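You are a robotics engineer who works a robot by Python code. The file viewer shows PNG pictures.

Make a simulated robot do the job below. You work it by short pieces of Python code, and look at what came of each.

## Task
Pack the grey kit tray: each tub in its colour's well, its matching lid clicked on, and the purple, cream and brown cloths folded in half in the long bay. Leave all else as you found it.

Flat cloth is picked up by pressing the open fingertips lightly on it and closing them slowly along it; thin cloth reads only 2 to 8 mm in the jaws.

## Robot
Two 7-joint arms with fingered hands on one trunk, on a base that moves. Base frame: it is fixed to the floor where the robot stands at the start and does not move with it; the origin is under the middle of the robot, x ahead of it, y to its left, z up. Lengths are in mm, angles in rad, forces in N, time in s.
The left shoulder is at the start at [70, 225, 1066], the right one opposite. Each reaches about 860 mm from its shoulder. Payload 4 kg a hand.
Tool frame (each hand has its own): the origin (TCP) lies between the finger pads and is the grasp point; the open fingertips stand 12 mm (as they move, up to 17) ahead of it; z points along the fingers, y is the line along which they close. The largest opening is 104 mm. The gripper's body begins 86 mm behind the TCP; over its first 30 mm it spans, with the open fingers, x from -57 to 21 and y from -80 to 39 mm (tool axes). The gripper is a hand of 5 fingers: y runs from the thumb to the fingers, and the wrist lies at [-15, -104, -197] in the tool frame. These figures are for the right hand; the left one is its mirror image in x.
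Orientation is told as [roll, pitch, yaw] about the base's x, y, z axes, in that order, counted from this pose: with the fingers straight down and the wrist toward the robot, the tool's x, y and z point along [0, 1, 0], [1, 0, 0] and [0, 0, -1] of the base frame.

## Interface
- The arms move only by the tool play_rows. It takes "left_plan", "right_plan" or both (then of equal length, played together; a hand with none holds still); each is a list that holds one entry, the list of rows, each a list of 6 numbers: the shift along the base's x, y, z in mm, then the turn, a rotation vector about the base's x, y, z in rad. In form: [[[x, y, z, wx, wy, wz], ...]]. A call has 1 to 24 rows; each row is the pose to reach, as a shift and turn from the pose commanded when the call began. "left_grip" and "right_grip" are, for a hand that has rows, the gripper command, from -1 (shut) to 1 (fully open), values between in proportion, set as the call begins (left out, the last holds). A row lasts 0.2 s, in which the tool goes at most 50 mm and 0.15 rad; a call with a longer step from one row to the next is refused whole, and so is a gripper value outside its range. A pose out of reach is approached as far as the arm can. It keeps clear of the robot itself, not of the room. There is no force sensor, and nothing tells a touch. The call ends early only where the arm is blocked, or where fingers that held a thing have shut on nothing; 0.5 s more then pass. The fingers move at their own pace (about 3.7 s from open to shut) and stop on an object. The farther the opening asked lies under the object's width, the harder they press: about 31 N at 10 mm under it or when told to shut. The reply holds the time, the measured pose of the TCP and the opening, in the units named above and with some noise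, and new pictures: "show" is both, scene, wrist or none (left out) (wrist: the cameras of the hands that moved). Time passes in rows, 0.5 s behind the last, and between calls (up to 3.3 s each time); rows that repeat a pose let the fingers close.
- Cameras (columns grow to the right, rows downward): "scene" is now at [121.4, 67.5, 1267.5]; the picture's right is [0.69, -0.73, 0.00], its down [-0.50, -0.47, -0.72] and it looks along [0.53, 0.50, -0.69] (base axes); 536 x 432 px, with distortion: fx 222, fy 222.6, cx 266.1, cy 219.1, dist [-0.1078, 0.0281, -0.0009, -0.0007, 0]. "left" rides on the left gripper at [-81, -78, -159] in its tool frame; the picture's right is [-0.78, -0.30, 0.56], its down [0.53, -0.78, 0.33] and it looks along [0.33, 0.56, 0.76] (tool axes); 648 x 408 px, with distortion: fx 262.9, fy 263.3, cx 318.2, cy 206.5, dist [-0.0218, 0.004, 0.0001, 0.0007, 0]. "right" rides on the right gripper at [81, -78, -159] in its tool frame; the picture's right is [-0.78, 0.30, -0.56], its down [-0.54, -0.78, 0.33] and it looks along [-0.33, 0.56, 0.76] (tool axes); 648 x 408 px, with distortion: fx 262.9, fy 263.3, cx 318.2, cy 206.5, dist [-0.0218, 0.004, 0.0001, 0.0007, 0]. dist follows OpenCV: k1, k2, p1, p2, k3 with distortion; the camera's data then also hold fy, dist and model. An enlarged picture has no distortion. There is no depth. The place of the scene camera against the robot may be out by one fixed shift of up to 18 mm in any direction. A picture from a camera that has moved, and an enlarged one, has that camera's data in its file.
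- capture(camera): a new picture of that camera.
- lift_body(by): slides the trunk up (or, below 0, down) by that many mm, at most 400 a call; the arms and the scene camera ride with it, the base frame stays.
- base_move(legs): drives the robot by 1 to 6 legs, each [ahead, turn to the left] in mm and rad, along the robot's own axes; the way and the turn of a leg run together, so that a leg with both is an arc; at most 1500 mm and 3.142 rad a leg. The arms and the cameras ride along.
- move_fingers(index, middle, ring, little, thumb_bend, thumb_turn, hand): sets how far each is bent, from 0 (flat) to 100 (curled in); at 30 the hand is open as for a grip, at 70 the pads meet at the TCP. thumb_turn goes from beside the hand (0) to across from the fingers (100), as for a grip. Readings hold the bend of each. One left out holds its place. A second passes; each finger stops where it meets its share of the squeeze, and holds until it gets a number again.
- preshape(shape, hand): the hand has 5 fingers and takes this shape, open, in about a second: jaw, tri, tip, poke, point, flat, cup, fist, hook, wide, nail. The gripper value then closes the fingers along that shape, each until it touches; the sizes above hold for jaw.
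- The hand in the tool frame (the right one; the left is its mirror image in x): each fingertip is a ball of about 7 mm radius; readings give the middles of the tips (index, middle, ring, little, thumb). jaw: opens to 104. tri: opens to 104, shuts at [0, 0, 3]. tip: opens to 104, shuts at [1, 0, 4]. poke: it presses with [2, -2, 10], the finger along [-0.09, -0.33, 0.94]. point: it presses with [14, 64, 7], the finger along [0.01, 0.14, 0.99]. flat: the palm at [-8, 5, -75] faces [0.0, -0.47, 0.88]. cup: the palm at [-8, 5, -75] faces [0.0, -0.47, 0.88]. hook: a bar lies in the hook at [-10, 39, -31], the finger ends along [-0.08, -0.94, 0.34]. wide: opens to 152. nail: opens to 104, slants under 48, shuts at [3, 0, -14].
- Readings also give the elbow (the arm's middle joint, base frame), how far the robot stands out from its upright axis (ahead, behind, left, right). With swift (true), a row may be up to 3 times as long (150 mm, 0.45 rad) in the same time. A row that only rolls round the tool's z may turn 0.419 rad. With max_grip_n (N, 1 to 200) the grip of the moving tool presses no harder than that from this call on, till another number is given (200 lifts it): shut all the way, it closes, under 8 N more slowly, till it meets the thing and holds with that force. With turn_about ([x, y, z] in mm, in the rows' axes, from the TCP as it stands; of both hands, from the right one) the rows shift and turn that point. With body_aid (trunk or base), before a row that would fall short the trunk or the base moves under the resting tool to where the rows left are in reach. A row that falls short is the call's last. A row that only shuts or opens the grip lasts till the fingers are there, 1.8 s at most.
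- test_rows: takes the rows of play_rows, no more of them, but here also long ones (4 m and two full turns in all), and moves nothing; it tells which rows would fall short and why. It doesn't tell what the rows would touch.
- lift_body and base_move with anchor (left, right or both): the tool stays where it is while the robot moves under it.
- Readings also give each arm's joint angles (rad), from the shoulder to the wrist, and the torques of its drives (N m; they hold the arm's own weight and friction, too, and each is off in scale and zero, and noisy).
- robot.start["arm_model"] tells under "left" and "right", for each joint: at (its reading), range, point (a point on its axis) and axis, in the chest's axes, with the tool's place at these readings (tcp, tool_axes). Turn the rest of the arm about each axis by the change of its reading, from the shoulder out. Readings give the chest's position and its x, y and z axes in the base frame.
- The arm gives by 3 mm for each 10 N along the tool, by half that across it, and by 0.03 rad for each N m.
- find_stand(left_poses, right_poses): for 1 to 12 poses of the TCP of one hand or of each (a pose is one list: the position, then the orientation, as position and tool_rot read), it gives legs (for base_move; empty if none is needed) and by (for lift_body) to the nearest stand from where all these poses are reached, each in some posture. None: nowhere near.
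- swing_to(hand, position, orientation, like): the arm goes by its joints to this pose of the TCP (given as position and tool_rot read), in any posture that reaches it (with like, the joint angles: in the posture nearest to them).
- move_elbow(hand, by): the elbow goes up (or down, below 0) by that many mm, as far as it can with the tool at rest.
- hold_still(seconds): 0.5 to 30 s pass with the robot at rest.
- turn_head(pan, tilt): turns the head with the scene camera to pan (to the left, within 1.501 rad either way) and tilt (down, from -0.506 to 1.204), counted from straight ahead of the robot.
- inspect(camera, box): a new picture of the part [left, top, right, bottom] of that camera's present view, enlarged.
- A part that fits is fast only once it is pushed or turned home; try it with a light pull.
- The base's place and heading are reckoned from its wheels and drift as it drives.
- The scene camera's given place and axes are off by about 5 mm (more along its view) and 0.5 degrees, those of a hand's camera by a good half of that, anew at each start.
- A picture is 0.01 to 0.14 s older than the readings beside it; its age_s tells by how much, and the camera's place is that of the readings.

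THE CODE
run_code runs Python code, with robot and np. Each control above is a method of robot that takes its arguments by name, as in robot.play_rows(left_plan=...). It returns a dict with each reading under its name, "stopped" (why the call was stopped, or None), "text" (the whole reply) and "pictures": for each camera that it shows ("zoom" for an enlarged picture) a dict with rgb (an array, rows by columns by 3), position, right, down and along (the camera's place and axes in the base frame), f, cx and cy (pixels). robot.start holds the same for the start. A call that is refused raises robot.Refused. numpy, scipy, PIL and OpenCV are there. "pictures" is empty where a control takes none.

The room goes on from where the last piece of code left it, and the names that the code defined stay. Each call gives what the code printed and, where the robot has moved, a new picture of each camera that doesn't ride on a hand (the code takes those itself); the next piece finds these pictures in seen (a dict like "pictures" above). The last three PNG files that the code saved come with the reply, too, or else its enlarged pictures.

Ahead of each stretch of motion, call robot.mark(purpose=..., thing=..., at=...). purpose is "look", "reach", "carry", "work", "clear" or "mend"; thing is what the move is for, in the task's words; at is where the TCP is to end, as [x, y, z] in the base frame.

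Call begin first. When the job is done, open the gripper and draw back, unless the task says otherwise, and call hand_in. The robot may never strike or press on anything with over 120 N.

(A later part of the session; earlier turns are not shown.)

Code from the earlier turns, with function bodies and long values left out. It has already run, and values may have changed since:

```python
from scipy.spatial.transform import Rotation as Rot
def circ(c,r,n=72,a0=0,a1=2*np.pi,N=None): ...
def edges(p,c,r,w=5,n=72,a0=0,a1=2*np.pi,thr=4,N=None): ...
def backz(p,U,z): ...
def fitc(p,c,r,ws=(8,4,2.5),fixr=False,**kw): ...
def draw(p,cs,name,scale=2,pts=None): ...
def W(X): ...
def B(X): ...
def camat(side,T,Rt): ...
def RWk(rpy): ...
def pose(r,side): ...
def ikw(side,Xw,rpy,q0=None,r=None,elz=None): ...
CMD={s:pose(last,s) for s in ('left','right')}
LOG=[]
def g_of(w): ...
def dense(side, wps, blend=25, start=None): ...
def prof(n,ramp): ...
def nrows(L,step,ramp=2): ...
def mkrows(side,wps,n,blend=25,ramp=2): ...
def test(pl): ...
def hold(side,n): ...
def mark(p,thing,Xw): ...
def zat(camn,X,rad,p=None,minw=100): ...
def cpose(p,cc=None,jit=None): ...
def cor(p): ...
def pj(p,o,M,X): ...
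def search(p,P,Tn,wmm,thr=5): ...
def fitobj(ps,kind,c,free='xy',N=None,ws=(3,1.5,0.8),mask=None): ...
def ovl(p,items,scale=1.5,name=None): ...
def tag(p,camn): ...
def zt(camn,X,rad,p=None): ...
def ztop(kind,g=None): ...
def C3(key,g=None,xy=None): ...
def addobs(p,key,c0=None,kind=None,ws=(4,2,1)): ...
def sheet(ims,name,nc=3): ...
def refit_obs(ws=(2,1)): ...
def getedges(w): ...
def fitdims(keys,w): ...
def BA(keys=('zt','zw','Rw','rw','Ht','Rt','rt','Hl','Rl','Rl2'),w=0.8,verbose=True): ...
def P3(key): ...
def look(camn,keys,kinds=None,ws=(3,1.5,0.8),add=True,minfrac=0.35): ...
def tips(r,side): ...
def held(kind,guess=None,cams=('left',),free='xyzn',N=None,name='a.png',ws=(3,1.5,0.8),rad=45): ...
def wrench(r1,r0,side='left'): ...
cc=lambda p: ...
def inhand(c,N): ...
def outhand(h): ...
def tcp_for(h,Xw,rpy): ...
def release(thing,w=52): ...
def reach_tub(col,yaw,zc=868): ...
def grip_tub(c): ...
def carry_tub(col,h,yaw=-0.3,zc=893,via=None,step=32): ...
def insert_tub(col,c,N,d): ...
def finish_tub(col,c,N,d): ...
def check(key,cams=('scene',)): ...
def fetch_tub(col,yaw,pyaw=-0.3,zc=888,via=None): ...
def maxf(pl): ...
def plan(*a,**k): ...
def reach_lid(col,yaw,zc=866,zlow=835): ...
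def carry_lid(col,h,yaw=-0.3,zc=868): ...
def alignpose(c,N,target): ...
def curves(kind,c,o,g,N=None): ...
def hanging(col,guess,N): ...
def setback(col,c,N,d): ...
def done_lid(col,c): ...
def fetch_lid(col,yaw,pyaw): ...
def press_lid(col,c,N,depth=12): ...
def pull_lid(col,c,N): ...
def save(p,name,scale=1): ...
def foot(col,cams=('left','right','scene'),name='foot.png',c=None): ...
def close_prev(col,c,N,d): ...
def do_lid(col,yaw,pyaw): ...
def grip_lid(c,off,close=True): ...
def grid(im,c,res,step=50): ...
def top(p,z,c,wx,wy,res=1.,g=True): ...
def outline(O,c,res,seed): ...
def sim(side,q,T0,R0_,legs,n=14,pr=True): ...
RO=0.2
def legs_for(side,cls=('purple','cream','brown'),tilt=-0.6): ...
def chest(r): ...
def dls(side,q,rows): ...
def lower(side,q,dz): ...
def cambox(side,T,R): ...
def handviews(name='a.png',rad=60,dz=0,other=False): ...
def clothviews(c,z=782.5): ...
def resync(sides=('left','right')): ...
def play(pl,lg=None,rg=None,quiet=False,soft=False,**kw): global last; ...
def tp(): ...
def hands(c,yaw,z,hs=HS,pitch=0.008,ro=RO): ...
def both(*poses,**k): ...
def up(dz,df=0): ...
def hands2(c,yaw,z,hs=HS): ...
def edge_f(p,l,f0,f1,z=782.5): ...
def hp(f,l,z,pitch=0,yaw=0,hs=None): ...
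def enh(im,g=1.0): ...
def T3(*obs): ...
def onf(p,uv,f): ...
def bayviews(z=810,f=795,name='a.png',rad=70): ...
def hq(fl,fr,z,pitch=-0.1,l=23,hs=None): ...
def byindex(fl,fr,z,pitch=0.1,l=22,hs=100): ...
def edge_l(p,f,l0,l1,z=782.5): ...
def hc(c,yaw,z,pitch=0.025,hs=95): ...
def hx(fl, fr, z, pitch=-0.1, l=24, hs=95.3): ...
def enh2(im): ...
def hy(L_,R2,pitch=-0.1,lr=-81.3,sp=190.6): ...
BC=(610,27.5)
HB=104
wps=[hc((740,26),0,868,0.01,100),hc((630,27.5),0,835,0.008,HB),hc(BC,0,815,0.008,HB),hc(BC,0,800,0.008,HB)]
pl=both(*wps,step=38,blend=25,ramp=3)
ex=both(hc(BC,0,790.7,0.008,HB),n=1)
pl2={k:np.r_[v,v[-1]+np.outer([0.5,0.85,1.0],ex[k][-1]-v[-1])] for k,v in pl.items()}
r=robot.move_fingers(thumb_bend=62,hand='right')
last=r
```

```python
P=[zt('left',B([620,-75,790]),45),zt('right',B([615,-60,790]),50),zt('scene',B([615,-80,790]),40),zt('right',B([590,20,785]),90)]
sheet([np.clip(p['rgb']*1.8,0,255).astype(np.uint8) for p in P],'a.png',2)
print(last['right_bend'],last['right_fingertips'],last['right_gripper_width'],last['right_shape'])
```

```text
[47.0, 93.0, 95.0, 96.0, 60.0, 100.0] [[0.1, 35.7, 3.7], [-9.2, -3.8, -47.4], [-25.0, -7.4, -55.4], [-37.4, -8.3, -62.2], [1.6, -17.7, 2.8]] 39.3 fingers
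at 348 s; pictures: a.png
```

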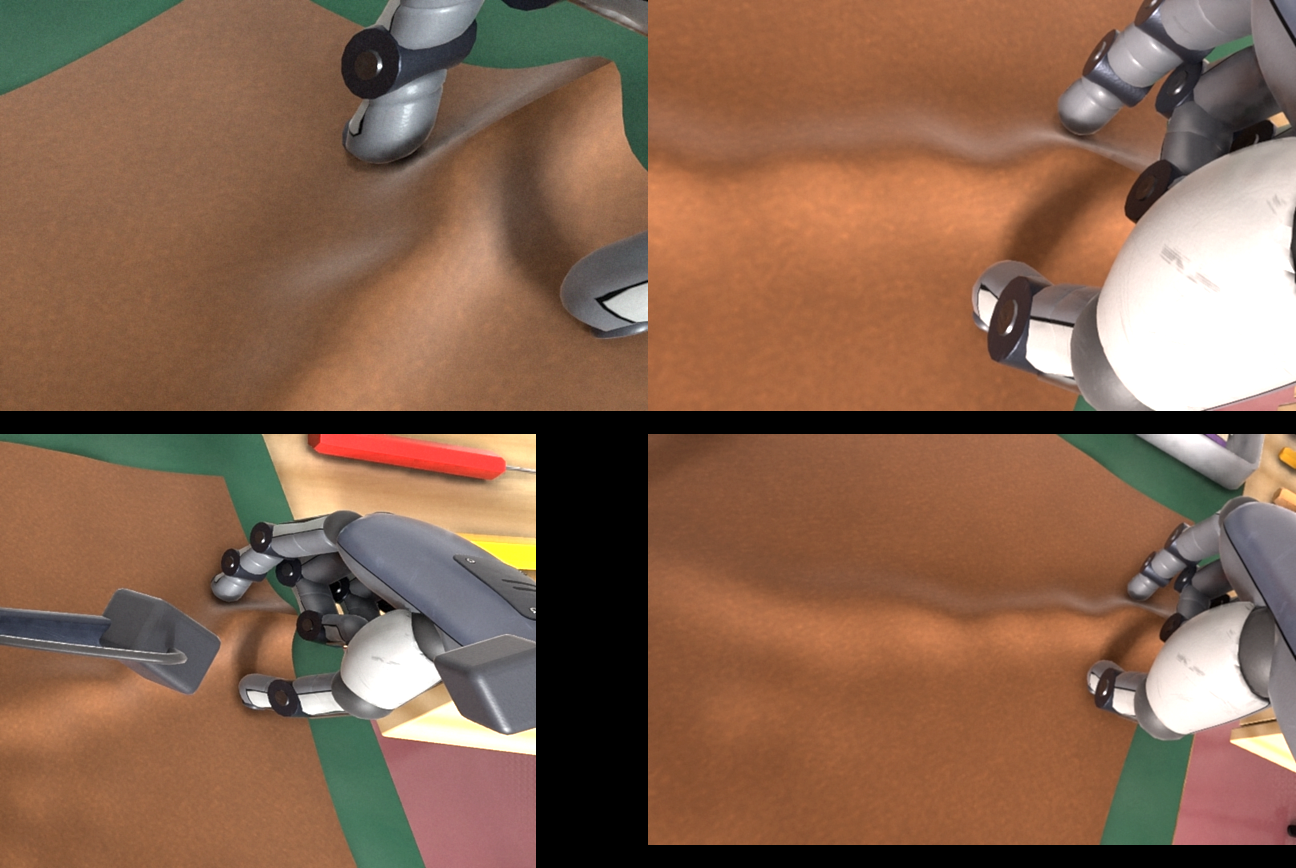

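```python
mark('mend','brown cloth',[592,27.5,801])
r=robot.move_fingers(thumb_bend=46,hand='right'); last=r; LOG.append(r); print(r['stopped'],r['time_s']); tp()
r=play(both(hc(BC,0,802,0.008,HB),n=2),soft=True)
r=play(both(hc((592,27.5),0,801,0.008,HB),n=6),lg=27,rg=27,soft=True); tp()
print(last['left_shape'],last['right_shape'],last['right_bend'])
L,R_,S=clothviews((600,27))
for l_ in (140,131,27,-76,-88):
    n_=edge_f(S,l_,452,500); f_=edge_f(S,l_,690,745); print(l_,n_,f_,(n_[0]+f_[0])/2,f_[0]-n_[0])
```

```text
None 349.3
  left index/thumb [[644.6, 131.4, 787.7], [570.5, 130.1, 789.7]] [48. 49.]
  right index/thumb [[645.2, -75.9, 788.4], [569.0, -76.2, 789.9]] [47. 44.]
left at [610.  131.2 802.1] err [-0.  -0.3  0.1] [-0.001  0.001  0.006] w 59.1 elbow [ 589.  483. 1017.] t 350.2
right at [610.4 -77.1 801.5] err [ 0.4 -0.6 -0.5] [-0.001  0.001 -0.001] w 60.1 elbow [ 276. -271. 1145.] t 350.2
left at [592.3 131.4 800.9] err [ 0.3 -0.1 -0.1] [-0.001  0.001  0.004] w 23.8 elbow [580. 483. 999.] t 351.7
right at [592.  -77.2 800.8] err [-0.  -0.7 -0.2] [ 0.001  0.001 -0.002] w 25.4 elbow [ 257. -269. 1144.] t 351.7
  left index/thumb [[612.4, 130.8, 796.0], [571.2, 130.1, 798.1]] [60. 61.]
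  right index/thumb [[611.5, -76.6, 797.0], [571.1, -76.7, 798.6]] [60. 60.]
tip tip [60.0, 93.0, 95.0, 96.0, 60.0, 100.0]
140 (467.0, 0.17) (712.5, 0.1) 589.75 245.5
131 (469.0, 0.17) (713.0, 0.1) 591.0 244.0
27 (475.5, 0.14) (723.5, 0.11) 599.5 248.0
-76 (473.0, 0.14) (717.5, 0.1) 595.25 244.5
-88 (471.5, 0.15) (718.0, 0.1) 594.75 246.5
at 352 s; pictures: scene, a.png, b.png
```

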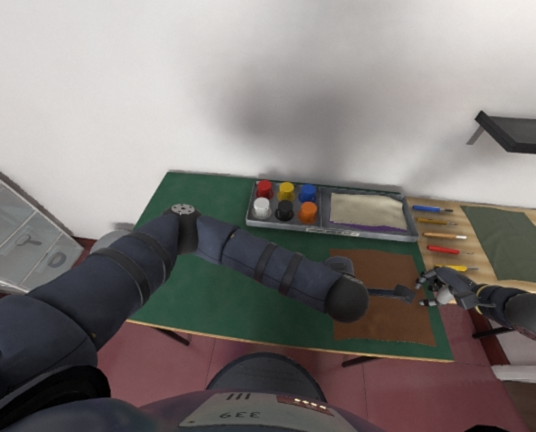

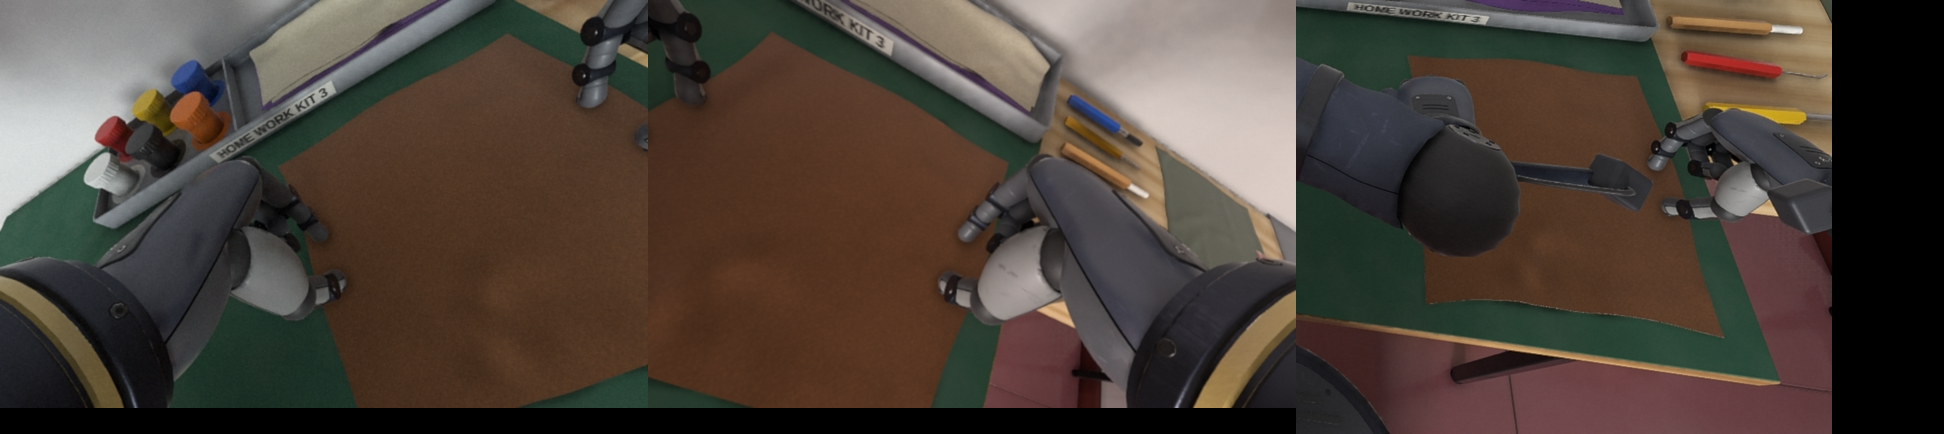

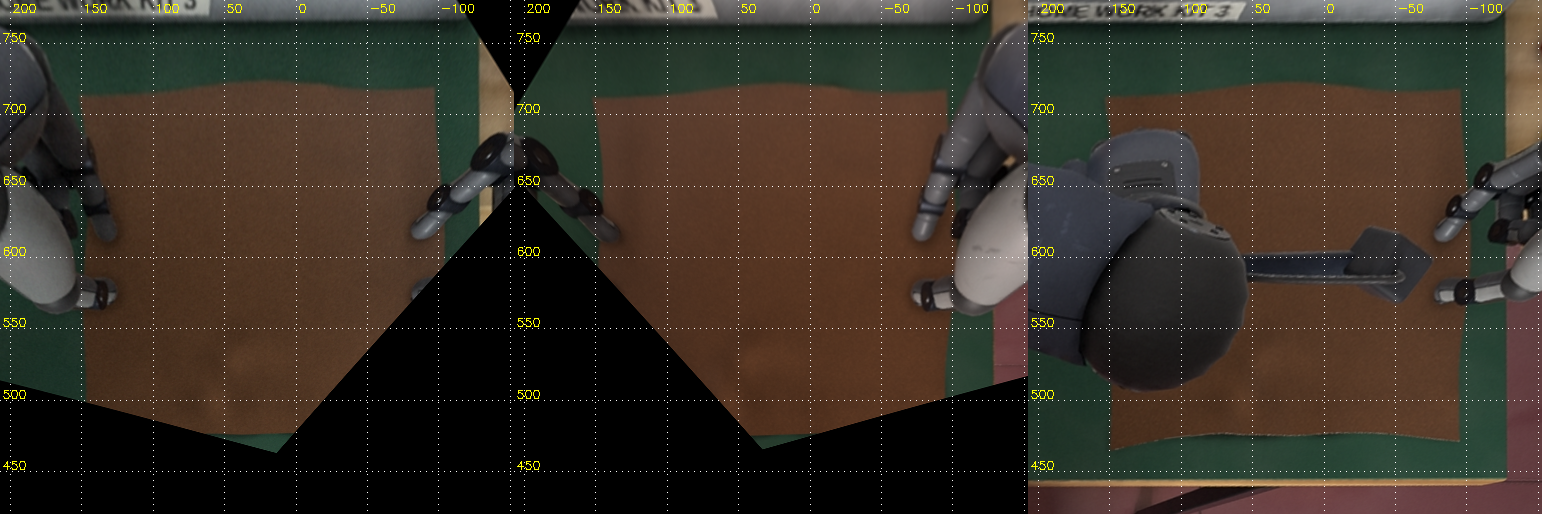

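```python
mark('reach','brown cloth',[603,27.5,791])
def hb(fl,fr,z,pl_=-0.006,pr_=0.0): return {'left':([fl,131.5,z+0.3],[-RO,pl_,0]),'right':([fr,-76.5,z],[RO,pr_,0])}
r=play(both(hb(590,594.5,793.5),hb(590,594.5,790.2),n=3),soft=True); tp()
d=B([11,0,0]); u=np.array([0.25,0.5,0.75,0.92,1,1,1,1])
pl={s_:np.c_[np.outer(u,d),np.zeros((len(u),3))] for s_ in ('left','right')}
r=play(pl,lg=0,rg=0,max_grip_n=20,soft=True); tp()
L,R_,S=clothviews((600,27))
handviews('c.png',rad=70,other=True)
for l_ in (140,131,27,-76,-88):
    n_=edge_f(S,l_,460,510); f_=edge_f(S,l_,690,745); print(l_,n_,f_,(n_[0]+f_[0])/2,f_[0]-n_[0])
```

```text
left at [589.9 131.4 793. ] err [-0.1 -0.1  2.5] [ 0.001  0.002 -0.001] w 25.7 elbow [571. 484. 982.] t 352.8
right at [594.8 -76.  792.2] err [0.3 0.5 2. ] [ 0.001 -0.002  0.001] w 26.7 elbow [ 265. -270. 1143.] t 352.8
  left index/thumb [[610.1, 130.7, 788.3], [569.9, 131.8, 790.3]] [59. 60.]
  right index/thumb [[614.3, -75.4, 788.6], [573.1, -76.2, 789.0]] [60. 59.]
left at [599.5 130.4 792.6] err [-1.5 -1.1  2.1] [-0.001  0.004 -0.003] w 0.0 elbow [572. 486. 983.] t 354.9
right at [605.4 -77.3 789.6] err [-0.1 -0.8 -0.6] [ 0.003 -0.    -0.001] w 0.0 elbow [ 276. -271. 1142.] t 354.9
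  left index/thumb [[594.2, 127.1, 791.8], [585.9, 131.0, 789.6]] [73. 66.]
  right index/thumb [[593.4, -73.1, 793.0], [608.0, -83.7, 790.7]] [75. 75.]
140 (472.5, 0.15) (716.0, 0.1) 594.25 243.5
131 (474.0, 0.17) (715.5, 0.1) 594.75 241.5
27 (480.5, 0.14) (721.0, 0.11) 600.75 240.5
-76 (482.5, 0.14) (708.5, 0.1) 595.5 226.0
-88 (481.5, 0.14) (708.5, 0.1) 595.0 227.0
at 357 s; pictures: scene, a.png, b.png, c.png
```

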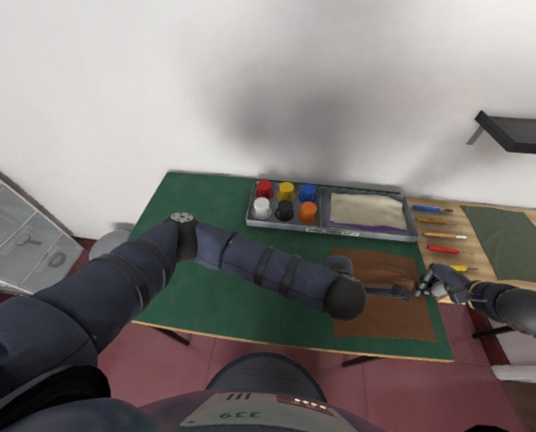

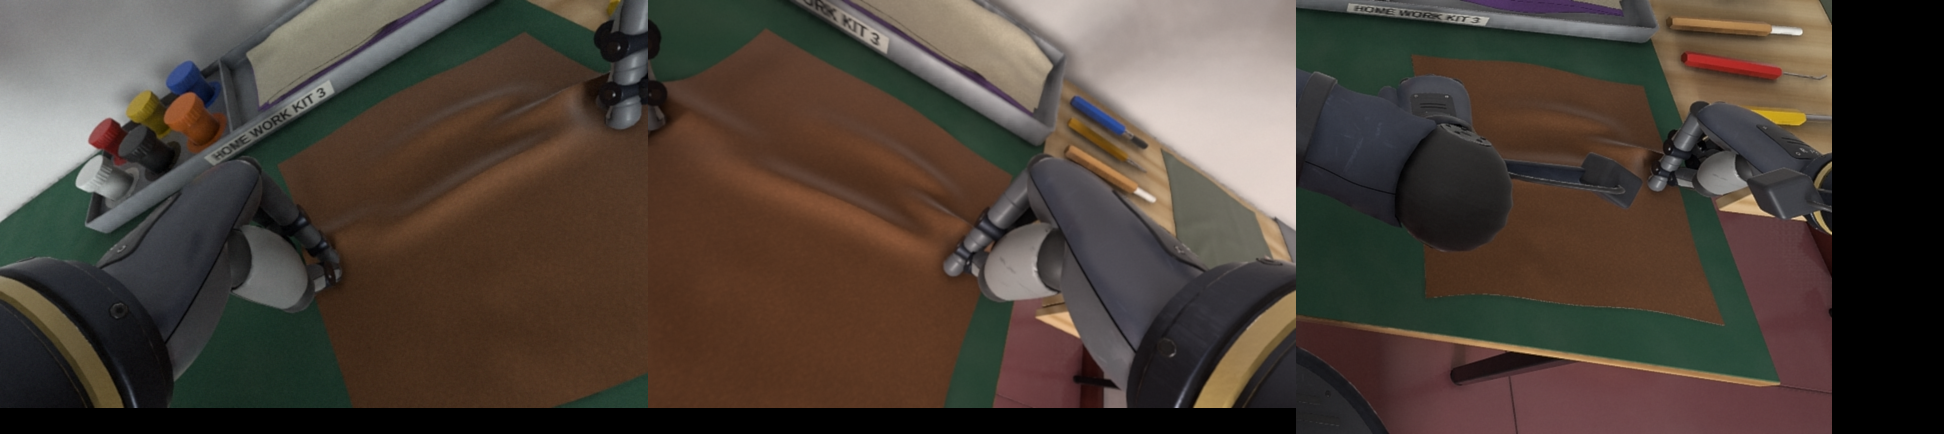

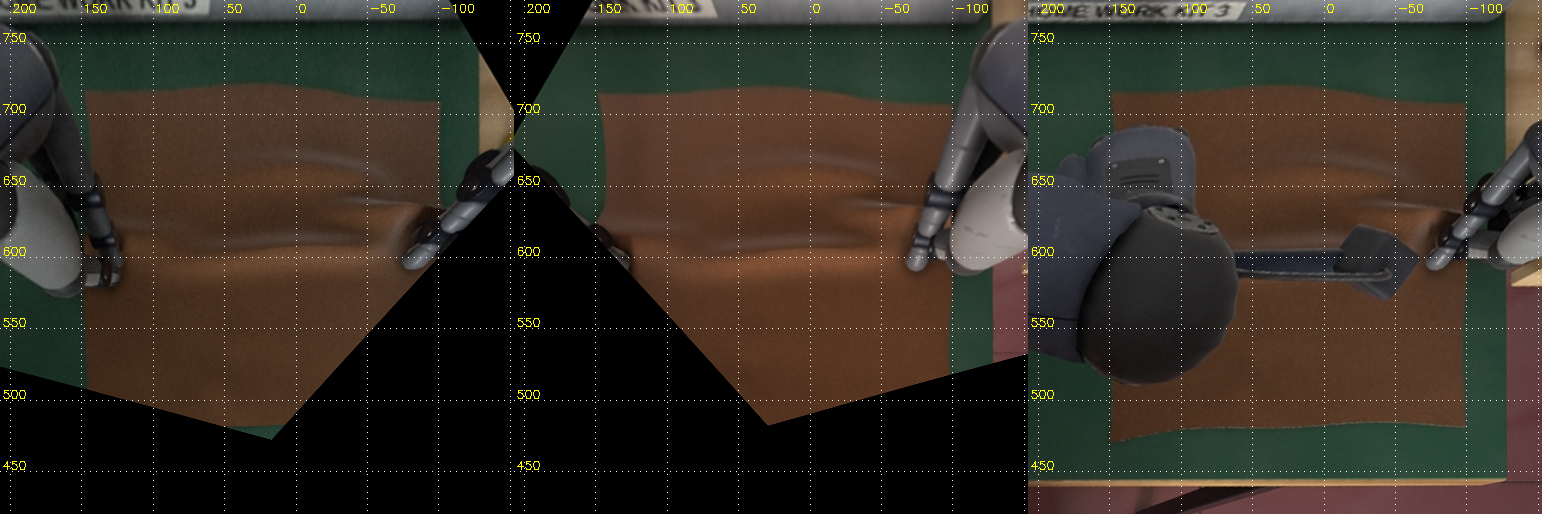

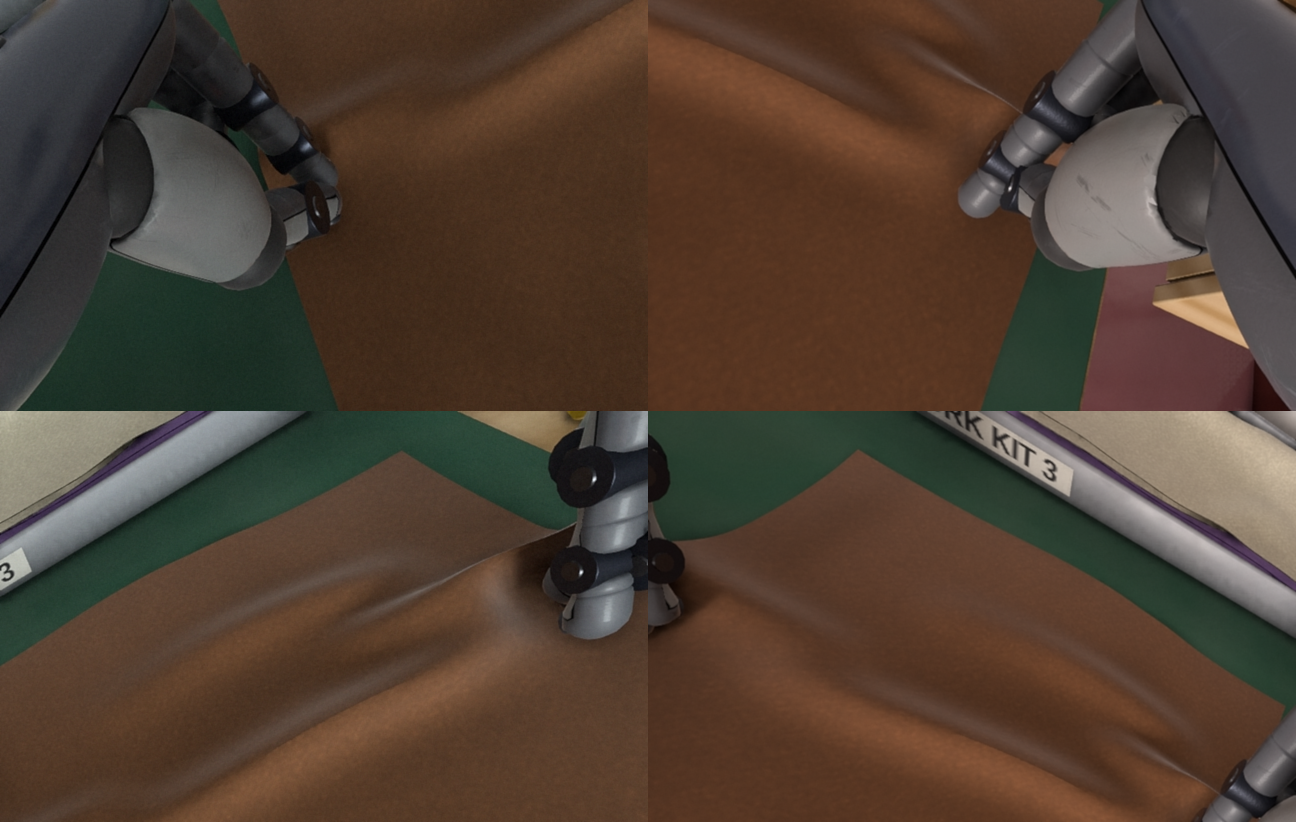

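```python
mark('mend','brown cloth',[600,25,815])
r=play(both(up(12),n=2),soft=True)
r=play(both(hands((600,25),0,816,88,0.005,0.22),n=8),lg=38,rg=38,soft=True); tp()
L,R_,S=clothviews((600,27))
P=[zt('left',B([615,-40,788]),70),zt('right',B([615,90,788]),70),zt('left',B([615,90,788]),70),zt('right',B([615,-40,788]),70)]
sheet([np.clip((p['rgb']-20.)*2.2,0,255).astype(np.uint8) for p in P],'c.png',2)
for l_ in (140,100,60,27,-10,-45,-76):
    n_=edge_f(S,l_,460,510); f_=edge_f(R_,l_,690,745); print(l_,n_,f_,(n_[0]+f_[0])/2,f_[0]-n_[0])
```

```text
left at [601.3 131.5 802.2] err [ 0.3  0.  -0.3] [ 0.003  0.002 -0.001] w 0.0 elbow [574. 486. 987.] t 358.1
right at [605.8 -76.8 802. ] err [ 0.3 -0.3 -0.2] [ 0.001 -0.    -0.001] w 0.0 elbow [ 268. -271. 1143.] t 358.1
left at [600.5 113.2 815.5] err [ 0.5  0.2 -0.5] [ 0.004 -0.001 -0.002] w 37.3 elbow [567. 472. 977.] t 360.1
right at [600.5 -63.5 816. ] err [ 0.5 -0.5  0. ] [-0.002 -0.003 -0.001] w 37.6 elbow [ 261. -270. 1143.] t 360.1
  left index/thumb [[626.1, 112.1, 812.1], [573.3, 112.2, 812.3]] [54. 56.]
  right index/thumb [[626.7, -63.2, 811.8], [573.2, -62.6, 813.0]] [54. 55.]
140 (472.0, 0.17) (716.0, 0.09) 594.0 244.0
100 (479.5, 0.16) (716.0, 0.08) 597.75 236.5
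60 (481.0, 0.15) (719.0, 0.08) 600.0 238.0
27 (480.5, 0.16) (720.5, 0.09) 600.5 240.0
-10 (483.5, 0.16) (717.0, 0.09) 600.25 233.5
-45 (484.5, 0.15) (711.0, 0.08) 597.75 226.5
-76 (482.5, 0.15) (708.5, 0.08) 595.5 226.0
at 360 s; pictures: scene, a.png, b.png, c.png
```

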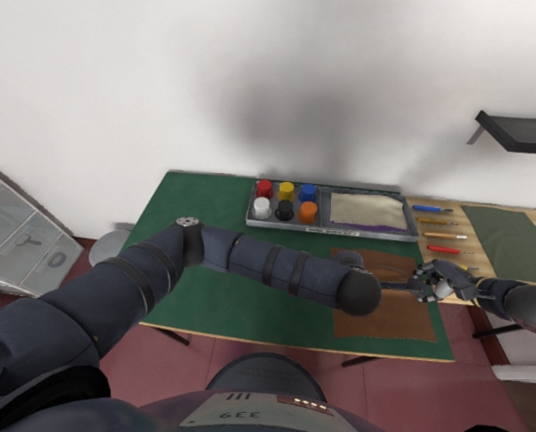

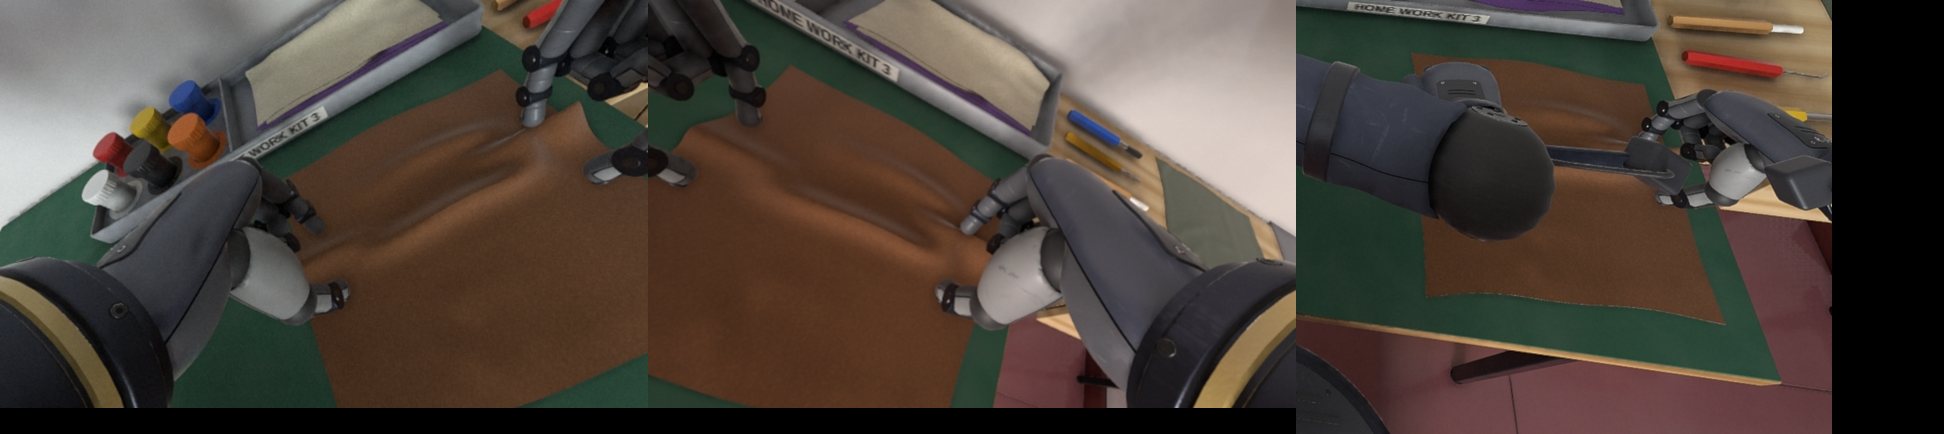

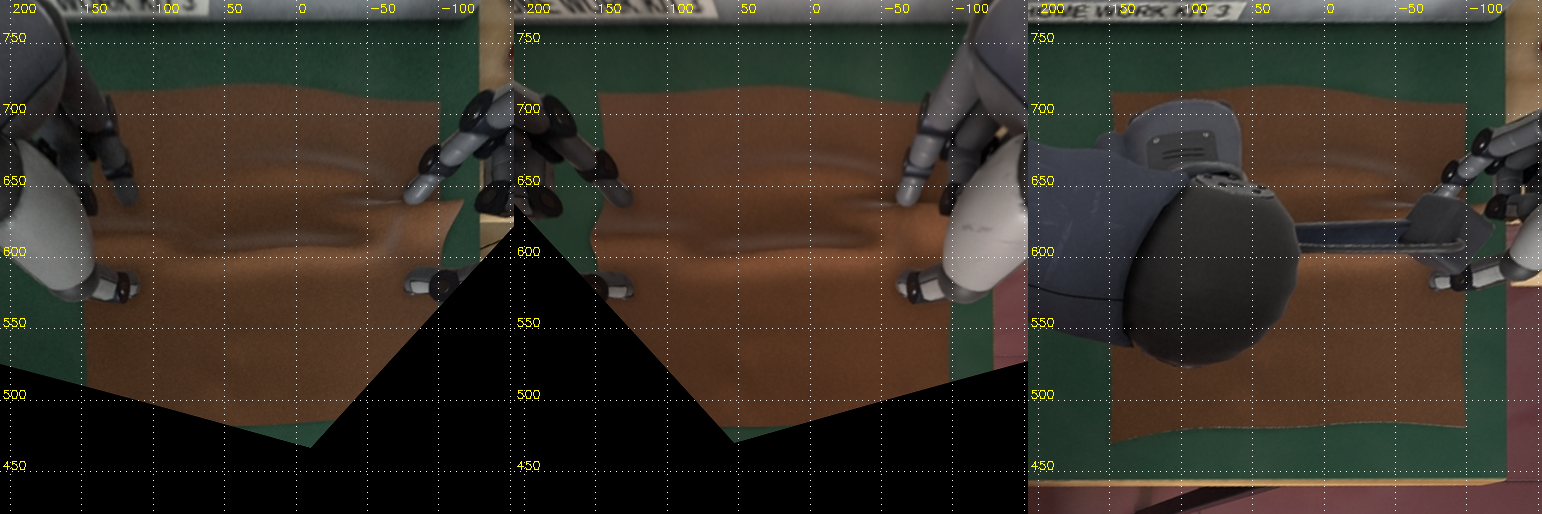

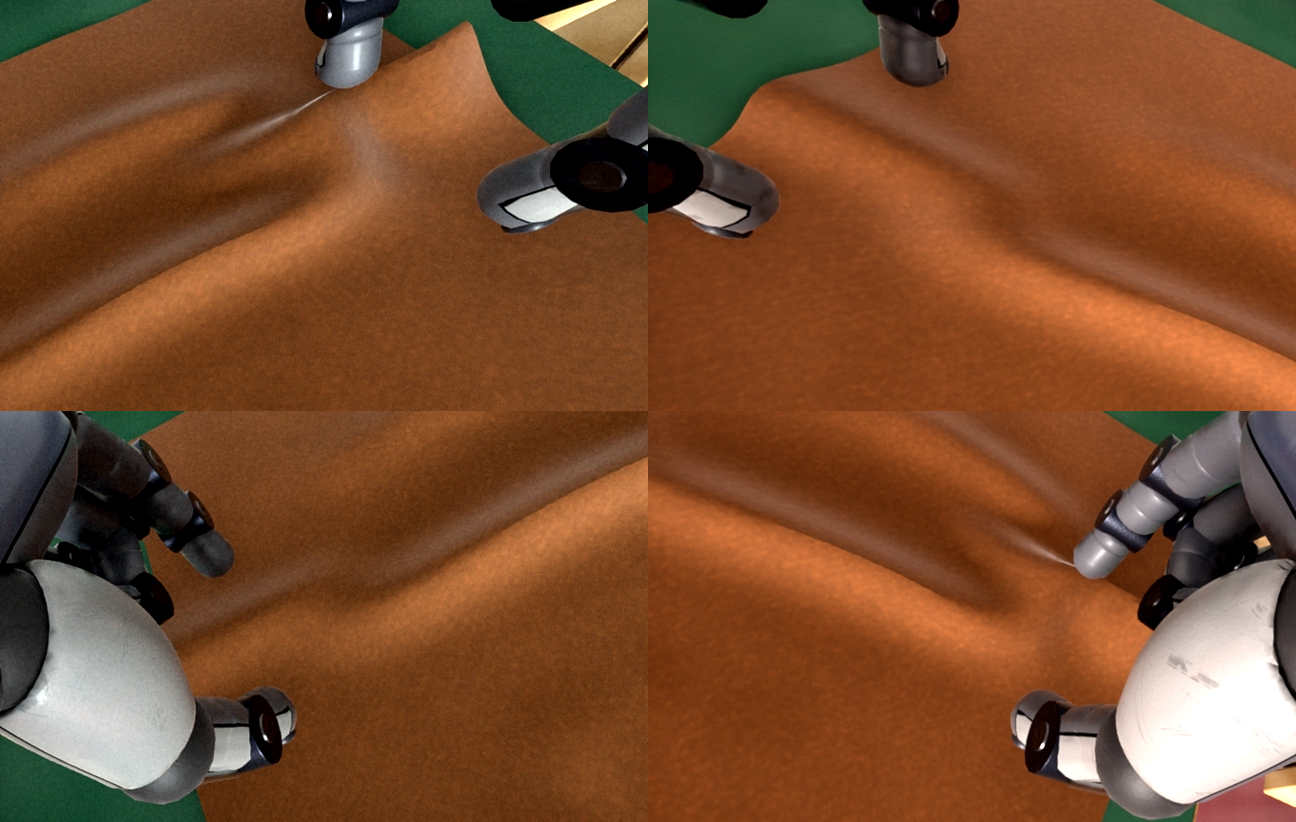

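```python
def hr(fl,fr,z,ll=81,lr=-43,ro=0.38,pitch=0.0): return {'left':([fl,ll,z+0.3],[-ro,pitch,0]),'right':([fr,lr,z],[ro,pitch,0])}
wps=[hr(592,595.5,808),hr(592,595.5,794)]
for s_ in ('left','right'):
    q=last[s_+'_joint angles']
    sim(s_,q,*CMD[s_],[(str(i),[w[s_]]) for i,w in enumerate(wps)])
pl=both(*wps,step=16,blend=8,ramp=2); print(len(pl['left']))
test(pl)
```

```text
l 0              [ 0.95 -0.06 -1.63  1.81  0.24 -1.54  1.94] elbow [555. 470. 960.] minz 960.0 err 0.0 tight []
l 1              [ 0.94 -0.06 -1.65  1.78  0.22 -1.51  1.95] elbow [552. 472. 955.] minz 955.0 err 0.2 tight []
r 0              [ 1.48  1.72 -2.12  2.22 -2.31  0.35 -2.13] elbow [ 263. -271. 1143.] minz 1143.0 err 0.1 tight []
r 1              [ 1.49  1.69 -2.18  2.2  -2.42  0.32 -2.03] elbow [ 272. -271. 1141.] minz 1141.0 err 0.2 tight []
6
every row is in reach
left fingertips at the last pose, as now bent (base frame): [[546.0, 302.0, 791.0], [508.0, 316.0, 835.0], [498.0, 331.0, 836.0], [493.0, 343.0, 839.0], [496.0, 282.0, 792.0]]
right fingertips at the last pose, as now bent (base frame): [[593.0, 190.0, 790.0], [576.0, 153.0, 834.0], [579.0, 135.0, 836.0], [583.0, 122.0, 838.0], [544.0, 170.0, 791.0]]
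at 360 s; pictures: scene
```

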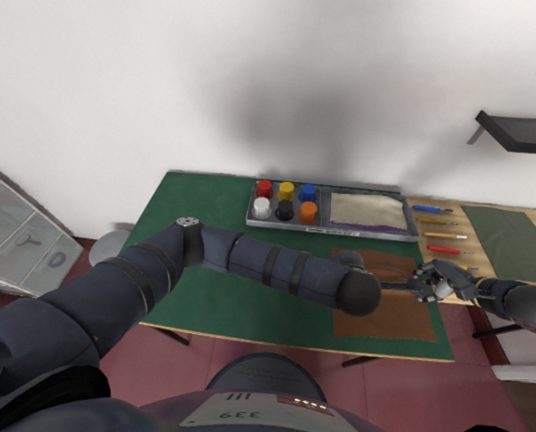

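```python
def camgap(pl):
    g=[]
    for i in range(len(pl['left'])):
        c={s_:W(cambox(s_,CMD[s_][0]+pl[s_][i,:3],Rot.from_rotvec(pl[s_][i,3:]).as_matrix()@CMD[s_][1])) for s_ in pl}
        g.append(c['left'][:,1].min()-c['right'][:,1].max())
    return np.round(g)
print(camgap(pl)); assert camgap(pl).min()>12
mark('reach','brown cloth',[594,19,791])
ex=both(hr(592,595.5,790.6),n=1)
pl2={k:np.r_[v,v[-1]+np.outer([0.7,1.0],ex[k][-1]-v[-1])] for k,v in pl.items()}
r=play(pl2,lg=31,rg=31,soft=True); tp()
L,R_,S=clothviews((600,27))
P=[zt('left',B([605,-40,788]),55),zt('right',B([605,80,788]),55),zt('left',B([605,80,788]),55),zt('right',B([605,-40,788]),55)]
sheet([np.clip((p['rgb']-20.)*2.2,0,255).astype(np.uint8) for p in P],'c.png',2)
```

```text
[22. 24. 27. 31. 33. 33.]
left at [591.7  81.2 792.7] err [-0.3  0.2  1.8] [ 0.003 -0.    -0.001] w 32.3 elbow [541. 473. 942.] t 362.1
right at [596.  -43.3 792.5] err [ 0.5 -0.3  1.9] [-0.001 -0.     0.   ] w 31.0 elbow [ 276. -271. 1142.] t 362.1
  left index/thumb [[614.2, 79.4, 789.1], [569.3, 78.5, 790.5]] [58. 58.]
  right index/thumb [[618.4, -41.9, 788.6], [572.1, -42.1, 789.6]] [58. 57.]
at 362 s; pictures: scene, a.png, b.png, c.png
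```

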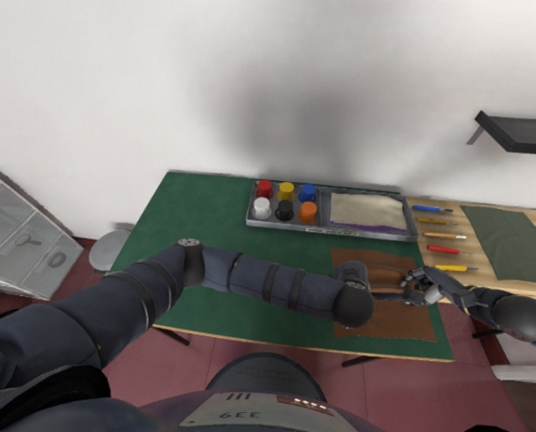

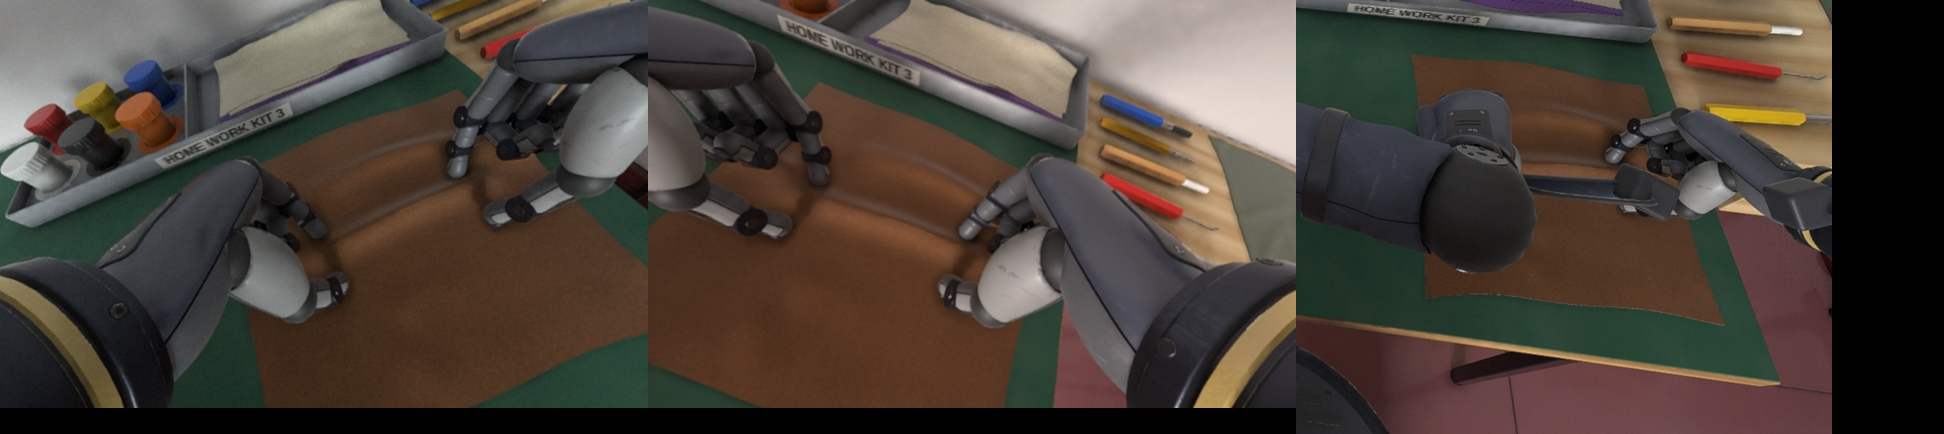

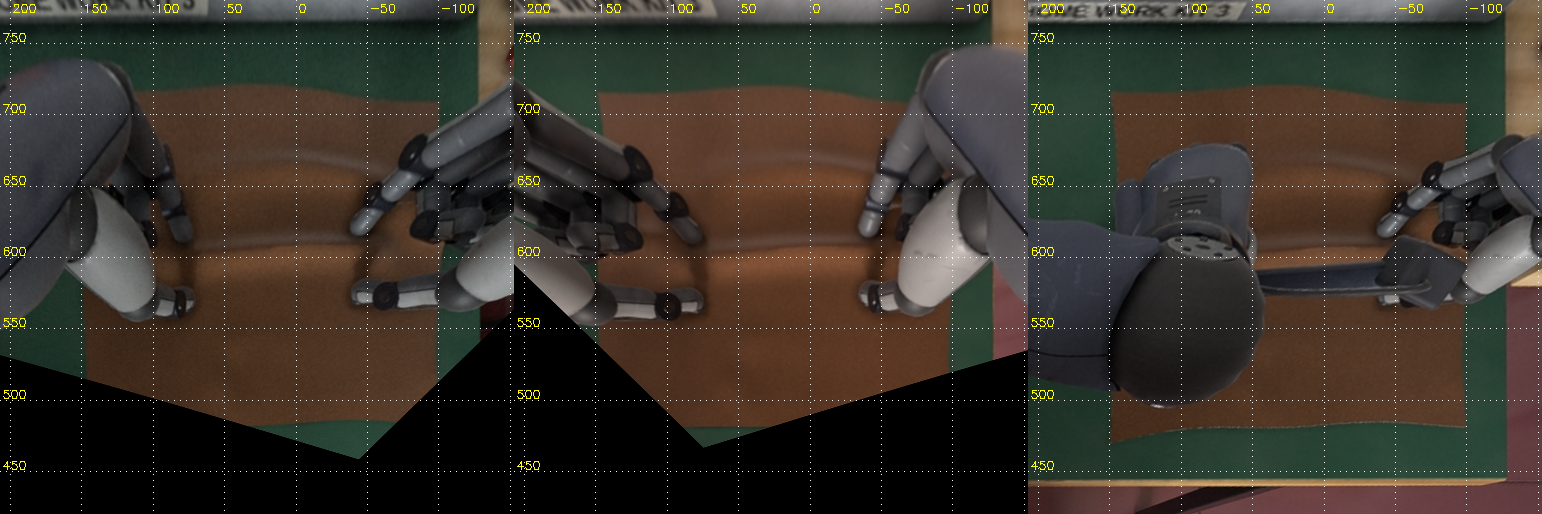

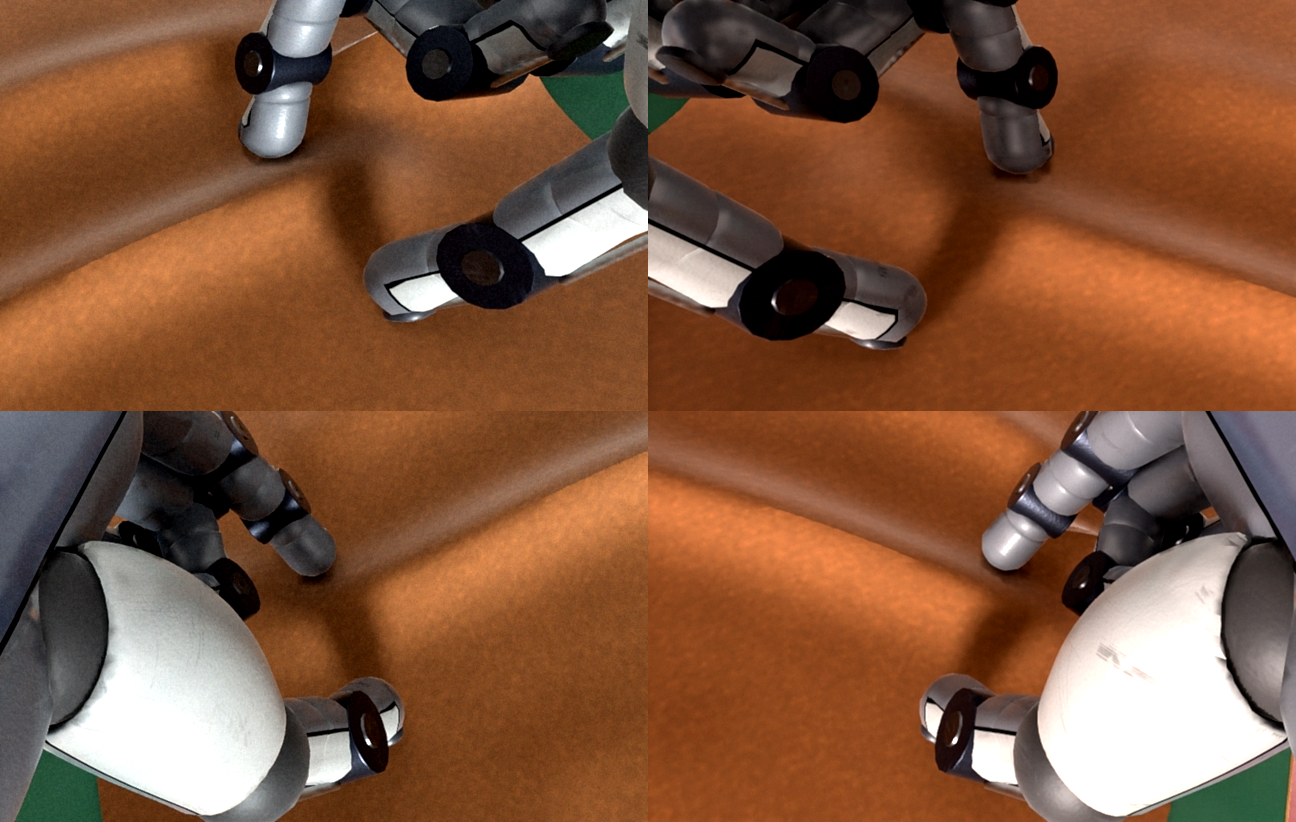

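```python
mark('work','brown cloth',[594,19,792])
for s_ in ('left','right'):
    r=robot.move_fingers(thumb_bend=69,hand=s_); last=r; LOG.append(r); print(r['stopped'],r['time_s'])
tp()
L,R_,S=clothviews((600,27))
P=[zt('left',B([605,-40,788]),55),zt('right',B([605,80,788]),55),zt('left',B([605,80,788]),55),zt('right',B([605,-40,788]),55)]
sheet([np.clip((p['rgb']-20.)*2.2,0,255).astype(np.uint8) for p in P],'c.png',2)
for l_ in (140,80,27,-42,-76):
    n_=edge_f(S,l_,460,520); f_=edge_f(S,l_,690,745); print(l_,n_,f_,(n_[0]+f_[0])/2,f_[0]-n_[0])
```

```text
None 363.1
None 364.0
  left index/thumb [[611.5, 79.0, 790.5], [572.0, 78.0, 789.5]] [57. 67.]
  right index/thumb [[615.9, -41.3, 790.2], [573.6, -41.0, 788.9]] [57. 66.]
140 (472.0, 0.17) (716.0, 0.1) 594.0 244.0
80 (481.0, 0.14) (717.0, 0.1) 599.0 236.0
27 (481.0, 0.14) (721.0, 0.11) 601.0 240.0
-42 (484.5, 0.15) (712.0, 0.09) 598.25 227.5
-76 (482.5, 0.15) (708.0, 0.1) 595.25 225.5
at 364 s; pictures: scene, a.png, b.png, c.png
```

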